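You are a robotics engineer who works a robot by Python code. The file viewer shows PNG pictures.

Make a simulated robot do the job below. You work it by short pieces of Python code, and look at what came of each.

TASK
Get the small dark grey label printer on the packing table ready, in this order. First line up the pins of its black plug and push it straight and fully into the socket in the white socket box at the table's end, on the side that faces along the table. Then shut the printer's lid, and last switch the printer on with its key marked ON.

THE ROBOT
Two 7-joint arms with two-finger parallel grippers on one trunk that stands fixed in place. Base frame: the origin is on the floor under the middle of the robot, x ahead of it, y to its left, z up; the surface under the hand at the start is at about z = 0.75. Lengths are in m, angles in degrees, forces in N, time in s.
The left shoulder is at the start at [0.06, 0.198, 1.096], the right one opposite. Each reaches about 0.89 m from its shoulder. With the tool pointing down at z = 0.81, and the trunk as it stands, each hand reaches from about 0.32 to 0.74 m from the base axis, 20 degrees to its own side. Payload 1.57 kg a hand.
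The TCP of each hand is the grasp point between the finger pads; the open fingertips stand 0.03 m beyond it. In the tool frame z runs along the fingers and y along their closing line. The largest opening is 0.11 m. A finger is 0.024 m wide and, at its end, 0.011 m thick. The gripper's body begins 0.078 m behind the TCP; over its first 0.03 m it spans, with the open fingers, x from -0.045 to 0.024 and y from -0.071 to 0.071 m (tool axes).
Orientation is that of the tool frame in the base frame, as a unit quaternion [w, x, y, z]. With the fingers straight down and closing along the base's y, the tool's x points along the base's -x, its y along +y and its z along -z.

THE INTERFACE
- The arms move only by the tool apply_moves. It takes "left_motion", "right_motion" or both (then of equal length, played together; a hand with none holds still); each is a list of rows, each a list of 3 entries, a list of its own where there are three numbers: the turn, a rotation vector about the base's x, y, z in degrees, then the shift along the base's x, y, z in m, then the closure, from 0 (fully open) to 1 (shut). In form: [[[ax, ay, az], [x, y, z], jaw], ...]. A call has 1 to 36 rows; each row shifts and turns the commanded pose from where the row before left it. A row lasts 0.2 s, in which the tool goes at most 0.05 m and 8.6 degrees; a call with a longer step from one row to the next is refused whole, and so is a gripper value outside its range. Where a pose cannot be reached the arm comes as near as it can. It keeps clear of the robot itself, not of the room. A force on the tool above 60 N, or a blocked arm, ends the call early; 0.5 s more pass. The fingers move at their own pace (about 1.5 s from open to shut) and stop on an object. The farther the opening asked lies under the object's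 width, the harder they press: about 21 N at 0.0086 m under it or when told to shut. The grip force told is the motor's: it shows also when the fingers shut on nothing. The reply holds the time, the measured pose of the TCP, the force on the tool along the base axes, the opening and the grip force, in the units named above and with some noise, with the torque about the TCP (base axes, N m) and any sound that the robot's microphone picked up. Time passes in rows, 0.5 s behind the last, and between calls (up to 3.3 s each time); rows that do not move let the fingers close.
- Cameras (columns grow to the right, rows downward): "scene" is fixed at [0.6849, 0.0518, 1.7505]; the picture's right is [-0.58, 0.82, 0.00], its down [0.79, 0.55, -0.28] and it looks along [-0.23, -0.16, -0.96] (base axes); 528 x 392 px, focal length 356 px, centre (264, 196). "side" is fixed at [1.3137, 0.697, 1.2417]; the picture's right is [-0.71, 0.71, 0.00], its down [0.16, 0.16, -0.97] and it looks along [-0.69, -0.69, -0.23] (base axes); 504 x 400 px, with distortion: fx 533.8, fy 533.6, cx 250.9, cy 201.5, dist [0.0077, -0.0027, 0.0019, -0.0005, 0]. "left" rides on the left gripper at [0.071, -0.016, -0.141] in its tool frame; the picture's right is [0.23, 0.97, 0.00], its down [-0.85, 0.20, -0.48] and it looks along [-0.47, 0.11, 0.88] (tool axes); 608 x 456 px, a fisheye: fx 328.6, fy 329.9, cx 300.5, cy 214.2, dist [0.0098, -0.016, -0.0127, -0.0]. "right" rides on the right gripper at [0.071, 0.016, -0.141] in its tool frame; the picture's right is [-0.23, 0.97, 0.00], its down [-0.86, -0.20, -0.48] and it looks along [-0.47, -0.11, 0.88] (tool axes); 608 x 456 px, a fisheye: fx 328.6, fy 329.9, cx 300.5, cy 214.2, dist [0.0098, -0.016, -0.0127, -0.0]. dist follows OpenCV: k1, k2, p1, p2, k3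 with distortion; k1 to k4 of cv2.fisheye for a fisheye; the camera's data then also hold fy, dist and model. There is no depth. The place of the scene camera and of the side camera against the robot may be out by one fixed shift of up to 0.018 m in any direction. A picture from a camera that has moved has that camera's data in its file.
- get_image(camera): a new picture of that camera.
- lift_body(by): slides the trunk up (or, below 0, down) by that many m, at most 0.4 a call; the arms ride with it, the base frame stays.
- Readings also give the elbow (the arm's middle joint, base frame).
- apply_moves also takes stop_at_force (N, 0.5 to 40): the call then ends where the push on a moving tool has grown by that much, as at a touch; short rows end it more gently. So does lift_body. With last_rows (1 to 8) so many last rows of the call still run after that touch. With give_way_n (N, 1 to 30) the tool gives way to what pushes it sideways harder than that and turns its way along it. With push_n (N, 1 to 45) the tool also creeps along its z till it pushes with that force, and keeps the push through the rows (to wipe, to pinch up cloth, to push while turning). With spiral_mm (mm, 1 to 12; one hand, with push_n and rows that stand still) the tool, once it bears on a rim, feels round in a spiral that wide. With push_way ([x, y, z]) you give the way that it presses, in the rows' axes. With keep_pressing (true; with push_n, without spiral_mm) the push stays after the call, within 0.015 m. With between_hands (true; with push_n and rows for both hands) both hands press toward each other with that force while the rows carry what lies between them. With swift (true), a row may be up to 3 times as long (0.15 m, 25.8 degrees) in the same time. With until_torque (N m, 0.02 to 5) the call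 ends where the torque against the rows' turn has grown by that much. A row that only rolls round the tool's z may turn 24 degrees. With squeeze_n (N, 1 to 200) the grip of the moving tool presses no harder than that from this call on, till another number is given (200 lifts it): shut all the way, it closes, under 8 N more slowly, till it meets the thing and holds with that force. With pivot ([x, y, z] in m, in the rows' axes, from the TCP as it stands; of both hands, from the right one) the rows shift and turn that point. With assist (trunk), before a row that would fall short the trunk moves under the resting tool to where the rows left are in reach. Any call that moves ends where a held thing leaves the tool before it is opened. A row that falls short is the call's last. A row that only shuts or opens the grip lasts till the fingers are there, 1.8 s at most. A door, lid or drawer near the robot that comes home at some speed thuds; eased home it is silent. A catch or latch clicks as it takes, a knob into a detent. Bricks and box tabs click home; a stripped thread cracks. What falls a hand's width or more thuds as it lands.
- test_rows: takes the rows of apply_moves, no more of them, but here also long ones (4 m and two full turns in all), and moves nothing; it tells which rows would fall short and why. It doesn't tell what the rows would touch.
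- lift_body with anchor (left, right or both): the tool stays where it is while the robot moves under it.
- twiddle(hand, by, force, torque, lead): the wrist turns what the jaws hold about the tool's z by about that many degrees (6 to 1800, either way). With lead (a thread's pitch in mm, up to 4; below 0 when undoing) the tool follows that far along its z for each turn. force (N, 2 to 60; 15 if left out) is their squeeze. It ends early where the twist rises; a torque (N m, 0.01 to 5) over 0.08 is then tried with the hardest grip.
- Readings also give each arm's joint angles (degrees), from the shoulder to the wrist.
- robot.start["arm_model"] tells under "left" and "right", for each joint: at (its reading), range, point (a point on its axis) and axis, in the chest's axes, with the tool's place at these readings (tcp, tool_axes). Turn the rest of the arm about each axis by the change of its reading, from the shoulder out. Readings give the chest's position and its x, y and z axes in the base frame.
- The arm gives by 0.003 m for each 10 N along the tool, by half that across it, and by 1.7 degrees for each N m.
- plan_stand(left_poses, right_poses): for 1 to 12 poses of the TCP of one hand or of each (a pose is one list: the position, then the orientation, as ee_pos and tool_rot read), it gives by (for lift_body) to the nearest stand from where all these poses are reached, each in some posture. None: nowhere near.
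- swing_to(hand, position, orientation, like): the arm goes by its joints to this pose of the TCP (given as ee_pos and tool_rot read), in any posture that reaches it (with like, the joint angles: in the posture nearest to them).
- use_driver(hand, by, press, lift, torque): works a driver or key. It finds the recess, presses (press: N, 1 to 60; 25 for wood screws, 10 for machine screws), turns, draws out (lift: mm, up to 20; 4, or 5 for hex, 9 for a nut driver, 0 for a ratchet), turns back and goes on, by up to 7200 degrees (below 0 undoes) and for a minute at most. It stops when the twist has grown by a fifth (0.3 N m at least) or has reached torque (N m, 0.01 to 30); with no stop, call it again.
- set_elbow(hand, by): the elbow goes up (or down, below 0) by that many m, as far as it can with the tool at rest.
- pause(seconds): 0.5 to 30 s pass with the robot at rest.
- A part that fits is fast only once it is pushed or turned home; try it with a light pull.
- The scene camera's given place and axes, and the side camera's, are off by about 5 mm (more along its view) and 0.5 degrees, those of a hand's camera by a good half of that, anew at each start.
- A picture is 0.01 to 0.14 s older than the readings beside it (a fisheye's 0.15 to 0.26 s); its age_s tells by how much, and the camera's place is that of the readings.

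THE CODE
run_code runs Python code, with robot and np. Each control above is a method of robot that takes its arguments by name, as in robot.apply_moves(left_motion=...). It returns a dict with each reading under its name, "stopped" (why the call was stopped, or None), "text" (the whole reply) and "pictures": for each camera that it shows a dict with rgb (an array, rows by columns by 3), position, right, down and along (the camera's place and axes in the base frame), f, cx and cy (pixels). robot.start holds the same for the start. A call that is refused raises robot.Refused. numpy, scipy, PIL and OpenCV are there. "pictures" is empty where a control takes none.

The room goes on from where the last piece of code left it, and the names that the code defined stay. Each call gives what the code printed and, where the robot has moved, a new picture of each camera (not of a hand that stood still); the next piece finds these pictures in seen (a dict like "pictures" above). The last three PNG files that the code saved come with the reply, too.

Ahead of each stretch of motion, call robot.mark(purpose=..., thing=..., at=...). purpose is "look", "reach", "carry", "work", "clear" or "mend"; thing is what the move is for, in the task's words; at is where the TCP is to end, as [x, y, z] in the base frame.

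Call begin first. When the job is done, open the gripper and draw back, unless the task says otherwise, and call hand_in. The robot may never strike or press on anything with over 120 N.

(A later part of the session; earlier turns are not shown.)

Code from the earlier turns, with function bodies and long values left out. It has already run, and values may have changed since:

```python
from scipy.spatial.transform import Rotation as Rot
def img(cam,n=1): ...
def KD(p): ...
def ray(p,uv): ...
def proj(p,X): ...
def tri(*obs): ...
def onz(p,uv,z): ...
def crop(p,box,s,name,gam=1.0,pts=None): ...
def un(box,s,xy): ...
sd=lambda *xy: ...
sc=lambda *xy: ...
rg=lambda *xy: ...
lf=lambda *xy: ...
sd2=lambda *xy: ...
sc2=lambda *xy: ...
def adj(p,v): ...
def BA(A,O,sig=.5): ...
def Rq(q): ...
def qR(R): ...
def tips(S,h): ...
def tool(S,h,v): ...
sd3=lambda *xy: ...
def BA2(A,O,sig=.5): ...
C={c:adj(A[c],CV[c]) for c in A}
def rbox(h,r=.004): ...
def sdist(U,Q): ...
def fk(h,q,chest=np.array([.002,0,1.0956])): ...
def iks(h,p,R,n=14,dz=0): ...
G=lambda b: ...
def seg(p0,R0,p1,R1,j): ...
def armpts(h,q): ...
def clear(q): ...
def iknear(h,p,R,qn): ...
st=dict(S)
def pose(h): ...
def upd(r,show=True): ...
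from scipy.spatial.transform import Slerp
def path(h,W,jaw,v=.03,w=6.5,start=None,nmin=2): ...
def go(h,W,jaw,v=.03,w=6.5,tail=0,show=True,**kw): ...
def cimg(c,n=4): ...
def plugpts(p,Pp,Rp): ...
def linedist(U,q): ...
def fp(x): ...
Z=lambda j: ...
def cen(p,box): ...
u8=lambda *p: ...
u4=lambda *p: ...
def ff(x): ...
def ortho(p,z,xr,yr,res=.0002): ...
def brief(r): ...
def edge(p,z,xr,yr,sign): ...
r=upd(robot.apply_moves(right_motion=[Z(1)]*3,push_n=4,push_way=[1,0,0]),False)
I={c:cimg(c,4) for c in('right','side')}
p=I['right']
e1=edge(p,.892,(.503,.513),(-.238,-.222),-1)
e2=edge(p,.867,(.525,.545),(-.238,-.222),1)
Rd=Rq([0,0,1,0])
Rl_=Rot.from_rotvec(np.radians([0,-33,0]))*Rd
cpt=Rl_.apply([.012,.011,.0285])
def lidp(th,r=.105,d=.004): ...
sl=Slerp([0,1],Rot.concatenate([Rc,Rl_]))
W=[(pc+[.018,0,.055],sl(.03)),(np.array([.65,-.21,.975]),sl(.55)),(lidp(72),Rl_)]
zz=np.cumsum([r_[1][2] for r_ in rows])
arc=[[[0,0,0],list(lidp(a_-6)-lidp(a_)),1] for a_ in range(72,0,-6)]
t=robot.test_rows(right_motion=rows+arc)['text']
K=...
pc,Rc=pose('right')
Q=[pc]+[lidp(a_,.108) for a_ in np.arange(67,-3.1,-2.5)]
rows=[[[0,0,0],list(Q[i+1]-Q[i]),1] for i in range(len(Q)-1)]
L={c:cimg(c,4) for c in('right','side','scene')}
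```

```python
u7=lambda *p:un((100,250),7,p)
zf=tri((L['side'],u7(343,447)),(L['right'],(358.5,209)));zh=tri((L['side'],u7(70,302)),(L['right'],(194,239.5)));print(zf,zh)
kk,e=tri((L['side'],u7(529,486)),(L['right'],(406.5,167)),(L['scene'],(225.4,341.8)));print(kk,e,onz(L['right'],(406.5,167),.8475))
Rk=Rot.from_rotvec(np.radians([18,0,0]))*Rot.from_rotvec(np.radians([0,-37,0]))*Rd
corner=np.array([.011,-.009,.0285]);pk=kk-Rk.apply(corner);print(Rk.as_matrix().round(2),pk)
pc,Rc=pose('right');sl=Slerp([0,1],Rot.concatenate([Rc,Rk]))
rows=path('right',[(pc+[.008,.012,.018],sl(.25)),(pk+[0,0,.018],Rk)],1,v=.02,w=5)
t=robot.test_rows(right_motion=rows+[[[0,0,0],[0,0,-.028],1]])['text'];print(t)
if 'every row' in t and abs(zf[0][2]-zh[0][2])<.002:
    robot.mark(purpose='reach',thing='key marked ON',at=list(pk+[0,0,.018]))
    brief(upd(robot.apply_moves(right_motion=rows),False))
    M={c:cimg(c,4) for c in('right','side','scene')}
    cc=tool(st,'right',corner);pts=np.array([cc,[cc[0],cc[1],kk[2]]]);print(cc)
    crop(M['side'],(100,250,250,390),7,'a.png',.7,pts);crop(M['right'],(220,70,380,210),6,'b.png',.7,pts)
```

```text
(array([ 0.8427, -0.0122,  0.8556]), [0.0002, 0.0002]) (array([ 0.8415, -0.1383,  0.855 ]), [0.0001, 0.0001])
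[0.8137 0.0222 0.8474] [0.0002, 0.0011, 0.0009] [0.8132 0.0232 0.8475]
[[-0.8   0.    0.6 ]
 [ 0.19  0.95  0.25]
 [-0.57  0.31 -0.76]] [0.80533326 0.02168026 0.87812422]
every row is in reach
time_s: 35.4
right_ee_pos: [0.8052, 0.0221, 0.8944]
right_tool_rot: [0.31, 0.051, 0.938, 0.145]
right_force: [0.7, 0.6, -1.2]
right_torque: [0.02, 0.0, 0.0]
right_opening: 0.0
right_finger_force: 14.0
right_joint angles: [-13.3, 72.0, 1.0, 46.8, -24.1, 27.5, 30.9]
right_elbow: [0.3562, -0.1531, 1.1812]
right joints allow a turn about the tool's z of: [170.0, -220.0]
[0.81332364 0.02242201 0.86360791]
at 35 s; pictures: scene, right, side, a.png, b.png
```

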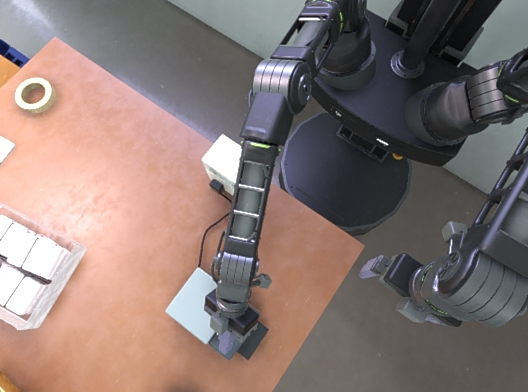

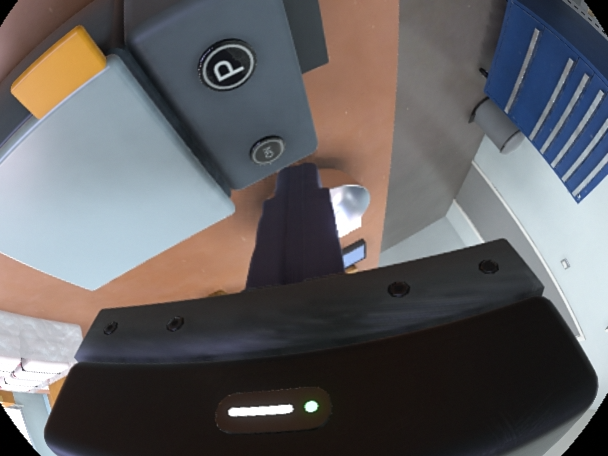

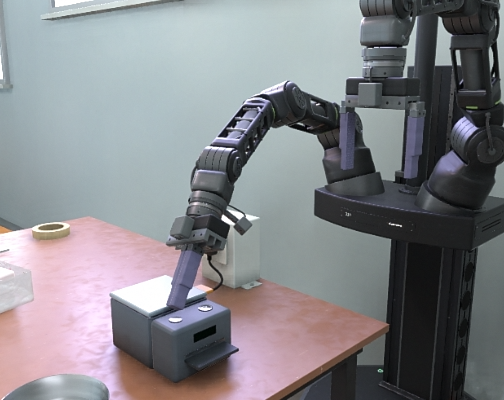

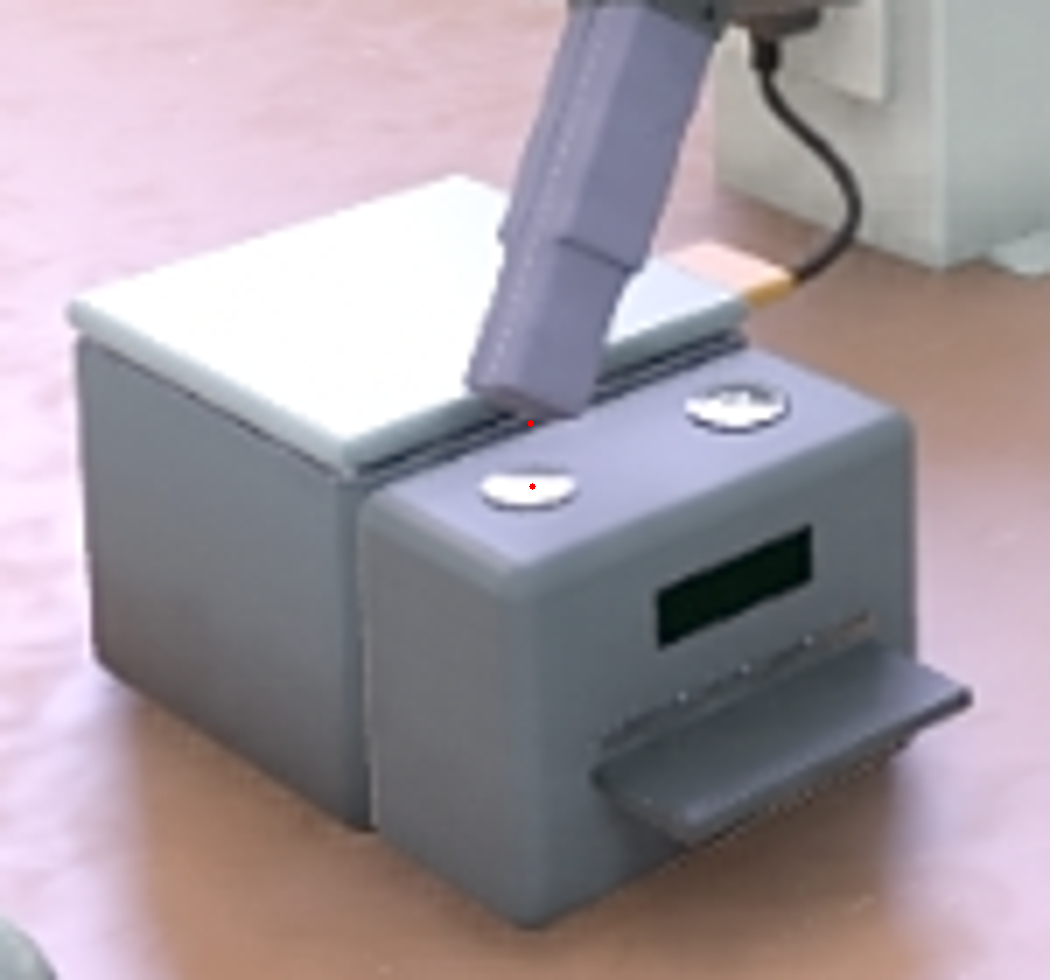

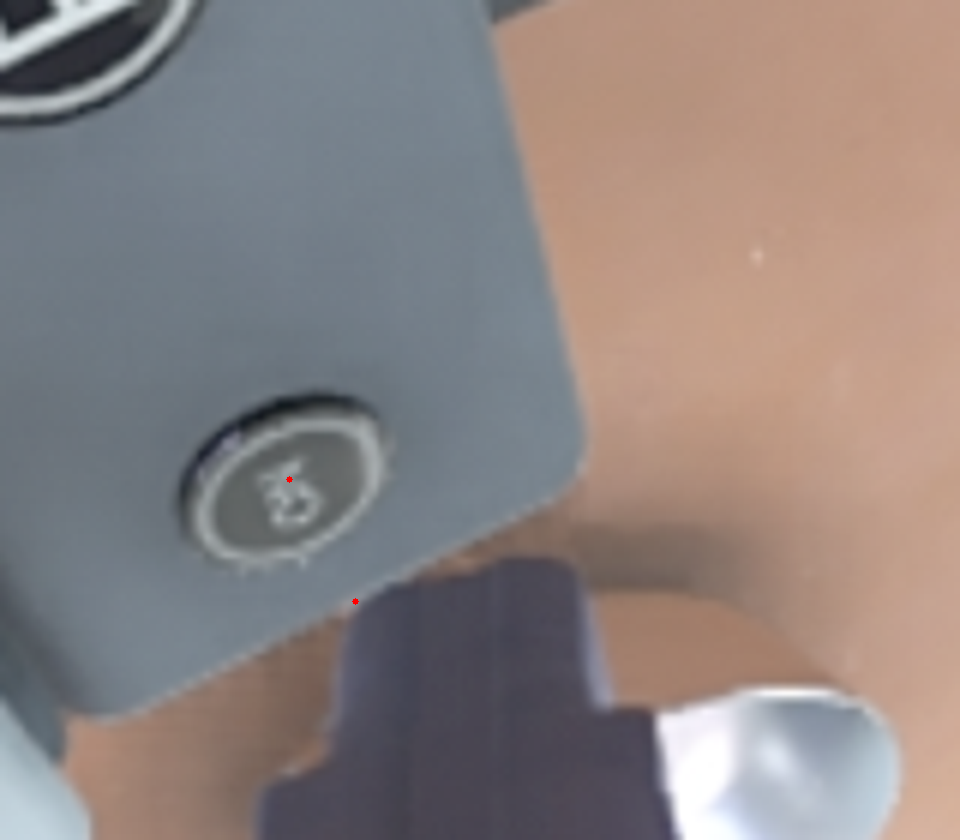

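```python
robot.mark(purpose='work',thing='key marked ON',at=list(pk-[0,0,.003]))
rows=[[[0,0,0],[0,-.0005,-.005],1]]*2+[[[0,0,0],[0,0,-.002],1]]*8+[[[0,0,0],[0,0,.01],1],[[0,0,0],[0,0,.015],1]]
brief(upd(robot.apply_moves(right_motion=rows,stop_at_force=8,last_rows=2),False))
N={c:cimg(c,3) for c in('right','side')}
crop(N['side'],(100,250,250,390),7,'a.png',.7)
```

```text
time_s: 38.8
right_ee_pos: [0.8038, 0.0207, 0.9025]
right_tool_rot: [0.31, 0.051, 0.938, 0.145]
right_force: [0.1, -0.9, -1.2]
right_torque: [0.04, 0.01, -0.01]
right_opening: 0.0
right_finger_force: 13.5
right_joint angles: [-13.6, 70.9, 0.8, 47.7, -23.8, 27.7, 30.9]
right_elbow: [0.3526, -0.1558, 1.185]
right joints allow a turn about the tool's z of: [170.0, -220.0]
a touch in row 10; it went on from row 11
heard: click
at 39 s; pictures: scene, right, side, a.png
```

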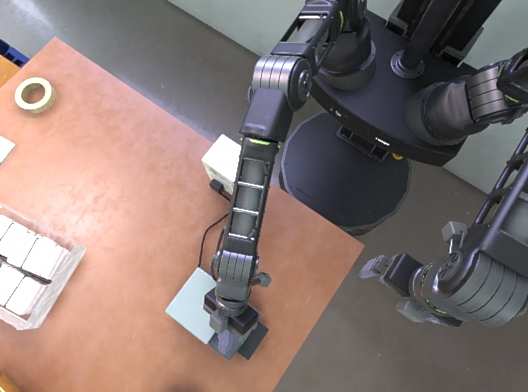

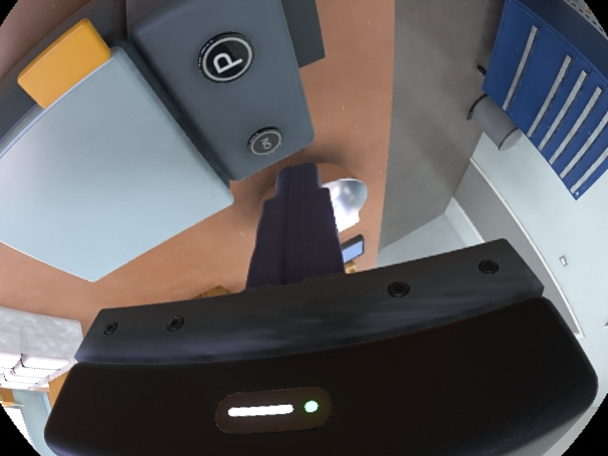

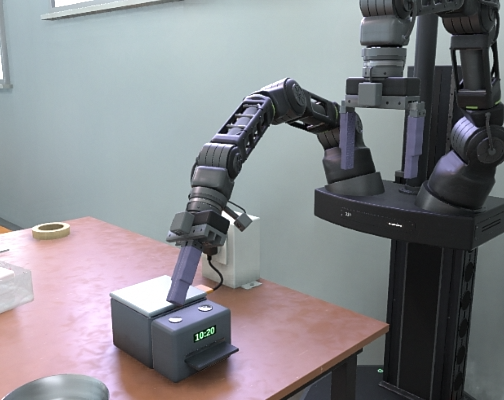

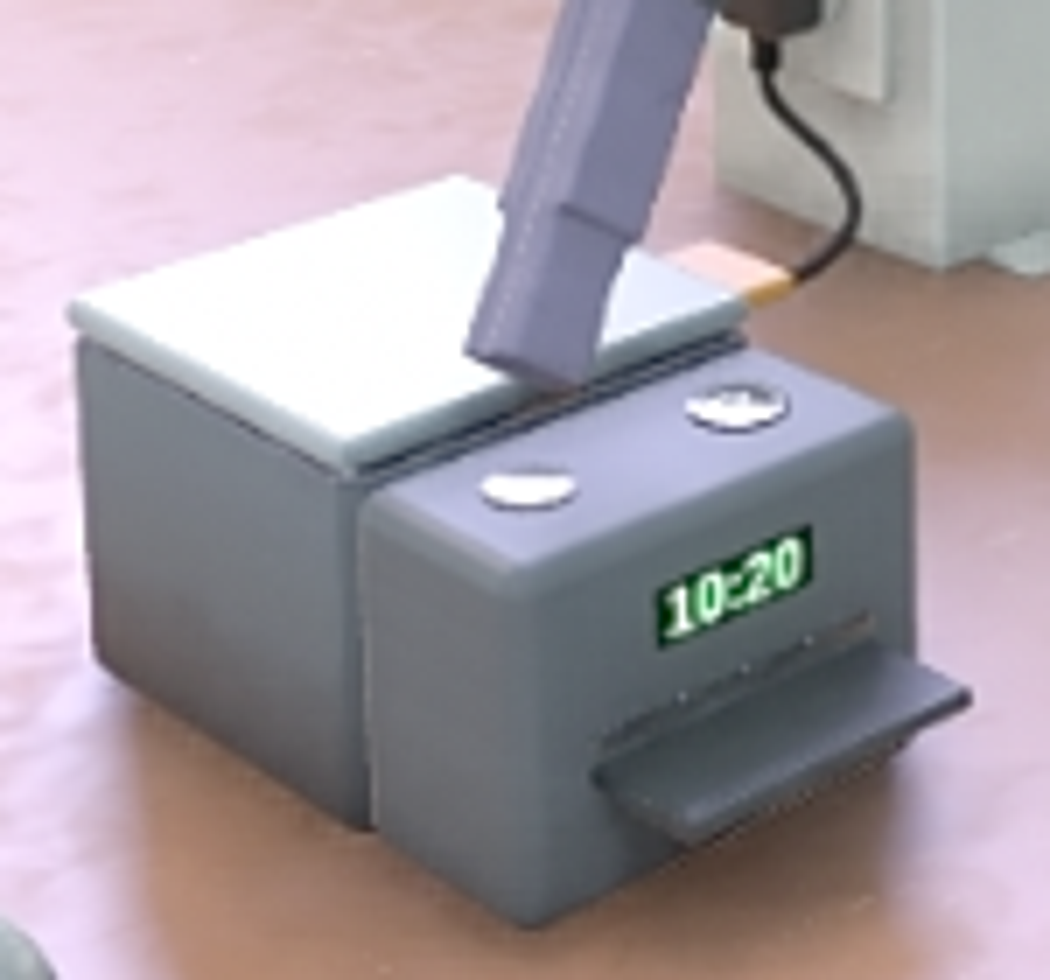

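```python
pc,Rc=pose('right');tgt=np.array([.66,-.09,1.06]);Re=Rot.from_rotvec(np.radians([0,-20,0]))*Rd;sl=Slerp([0,1],Rot.concatenate([Rc,Re]))
rows=path('right',[(pc+[-.03,-.015,.055],sl(.2)),(tgt,Re)],0,v=.033);rows[0][2]=1
t=robot.test_rows(right_motion=rows)['text'];print(t)
if 'every row' in t:
    robot.mark(purpose='clear',thing='label printer',at=list(tgt))
    brief(upd(robot.apply_moves(right_motion=rows),False))
    crop(cimg('side',4),(100,200,280,390),5,'a.png',.8)
```

```text
every row is in reach
time_s: 41.1
right_ee_pos: [0.6603, -0.0902, 1.06]
right_tool_rot: [0.174, 0.0, 0.985, 0.005]
right_force: [0.3, -0.5, -0.4]
right_torque: [-0.01, -0.01, -0.03]
right_opening: 0.1093
right_finger_force: 0.1
right_joint angles: [-19.8, 36.9, -3.1, 73.1, -26.1, 58.2, 25.6]
right_elbow: [0.264, -0.2095, 1.3353]
right joints allow a turn about the tool's z of: [180.0, -210.0]
at 41 s; pictures: scene, right, side, a.png
```

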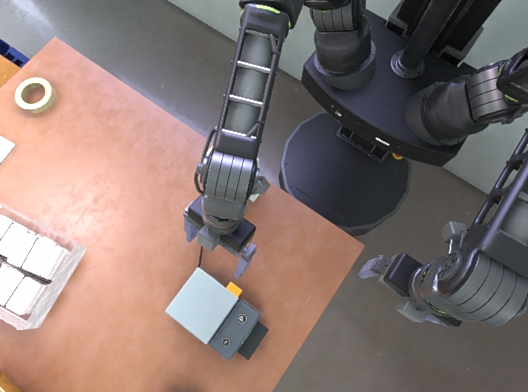

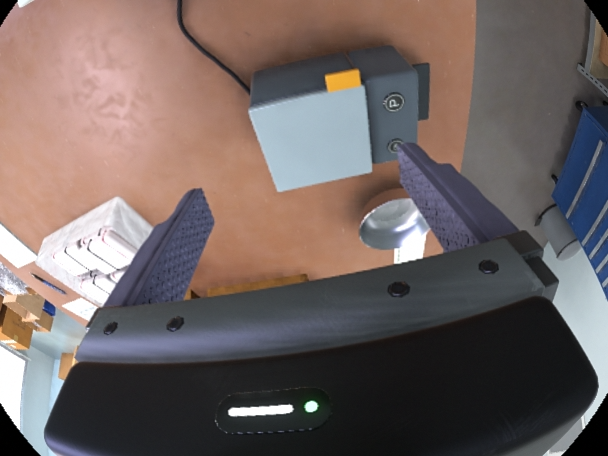

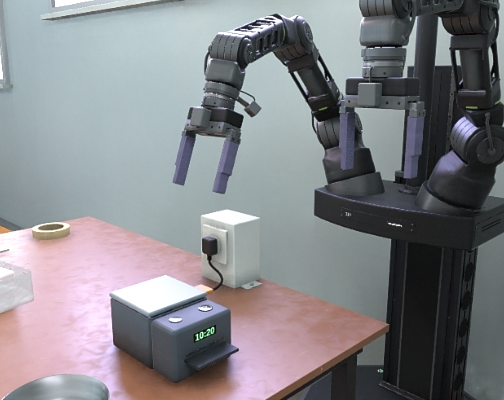

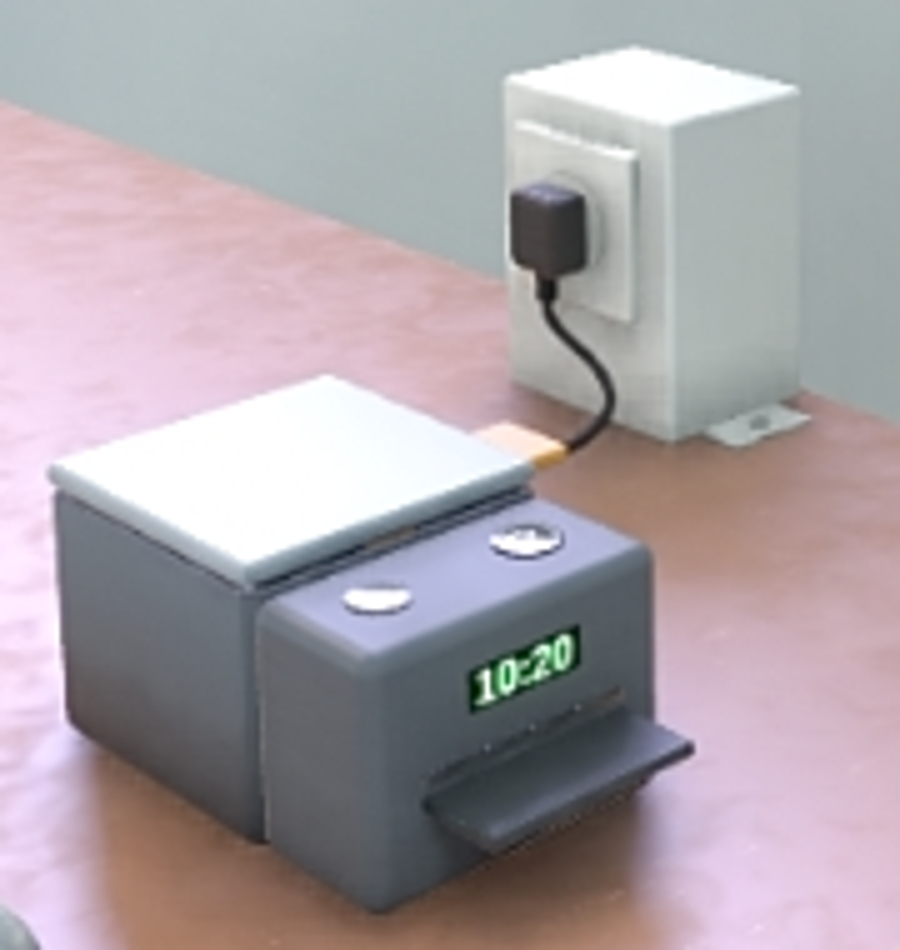

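Request:
hand_in()

```text
Handed in.
```

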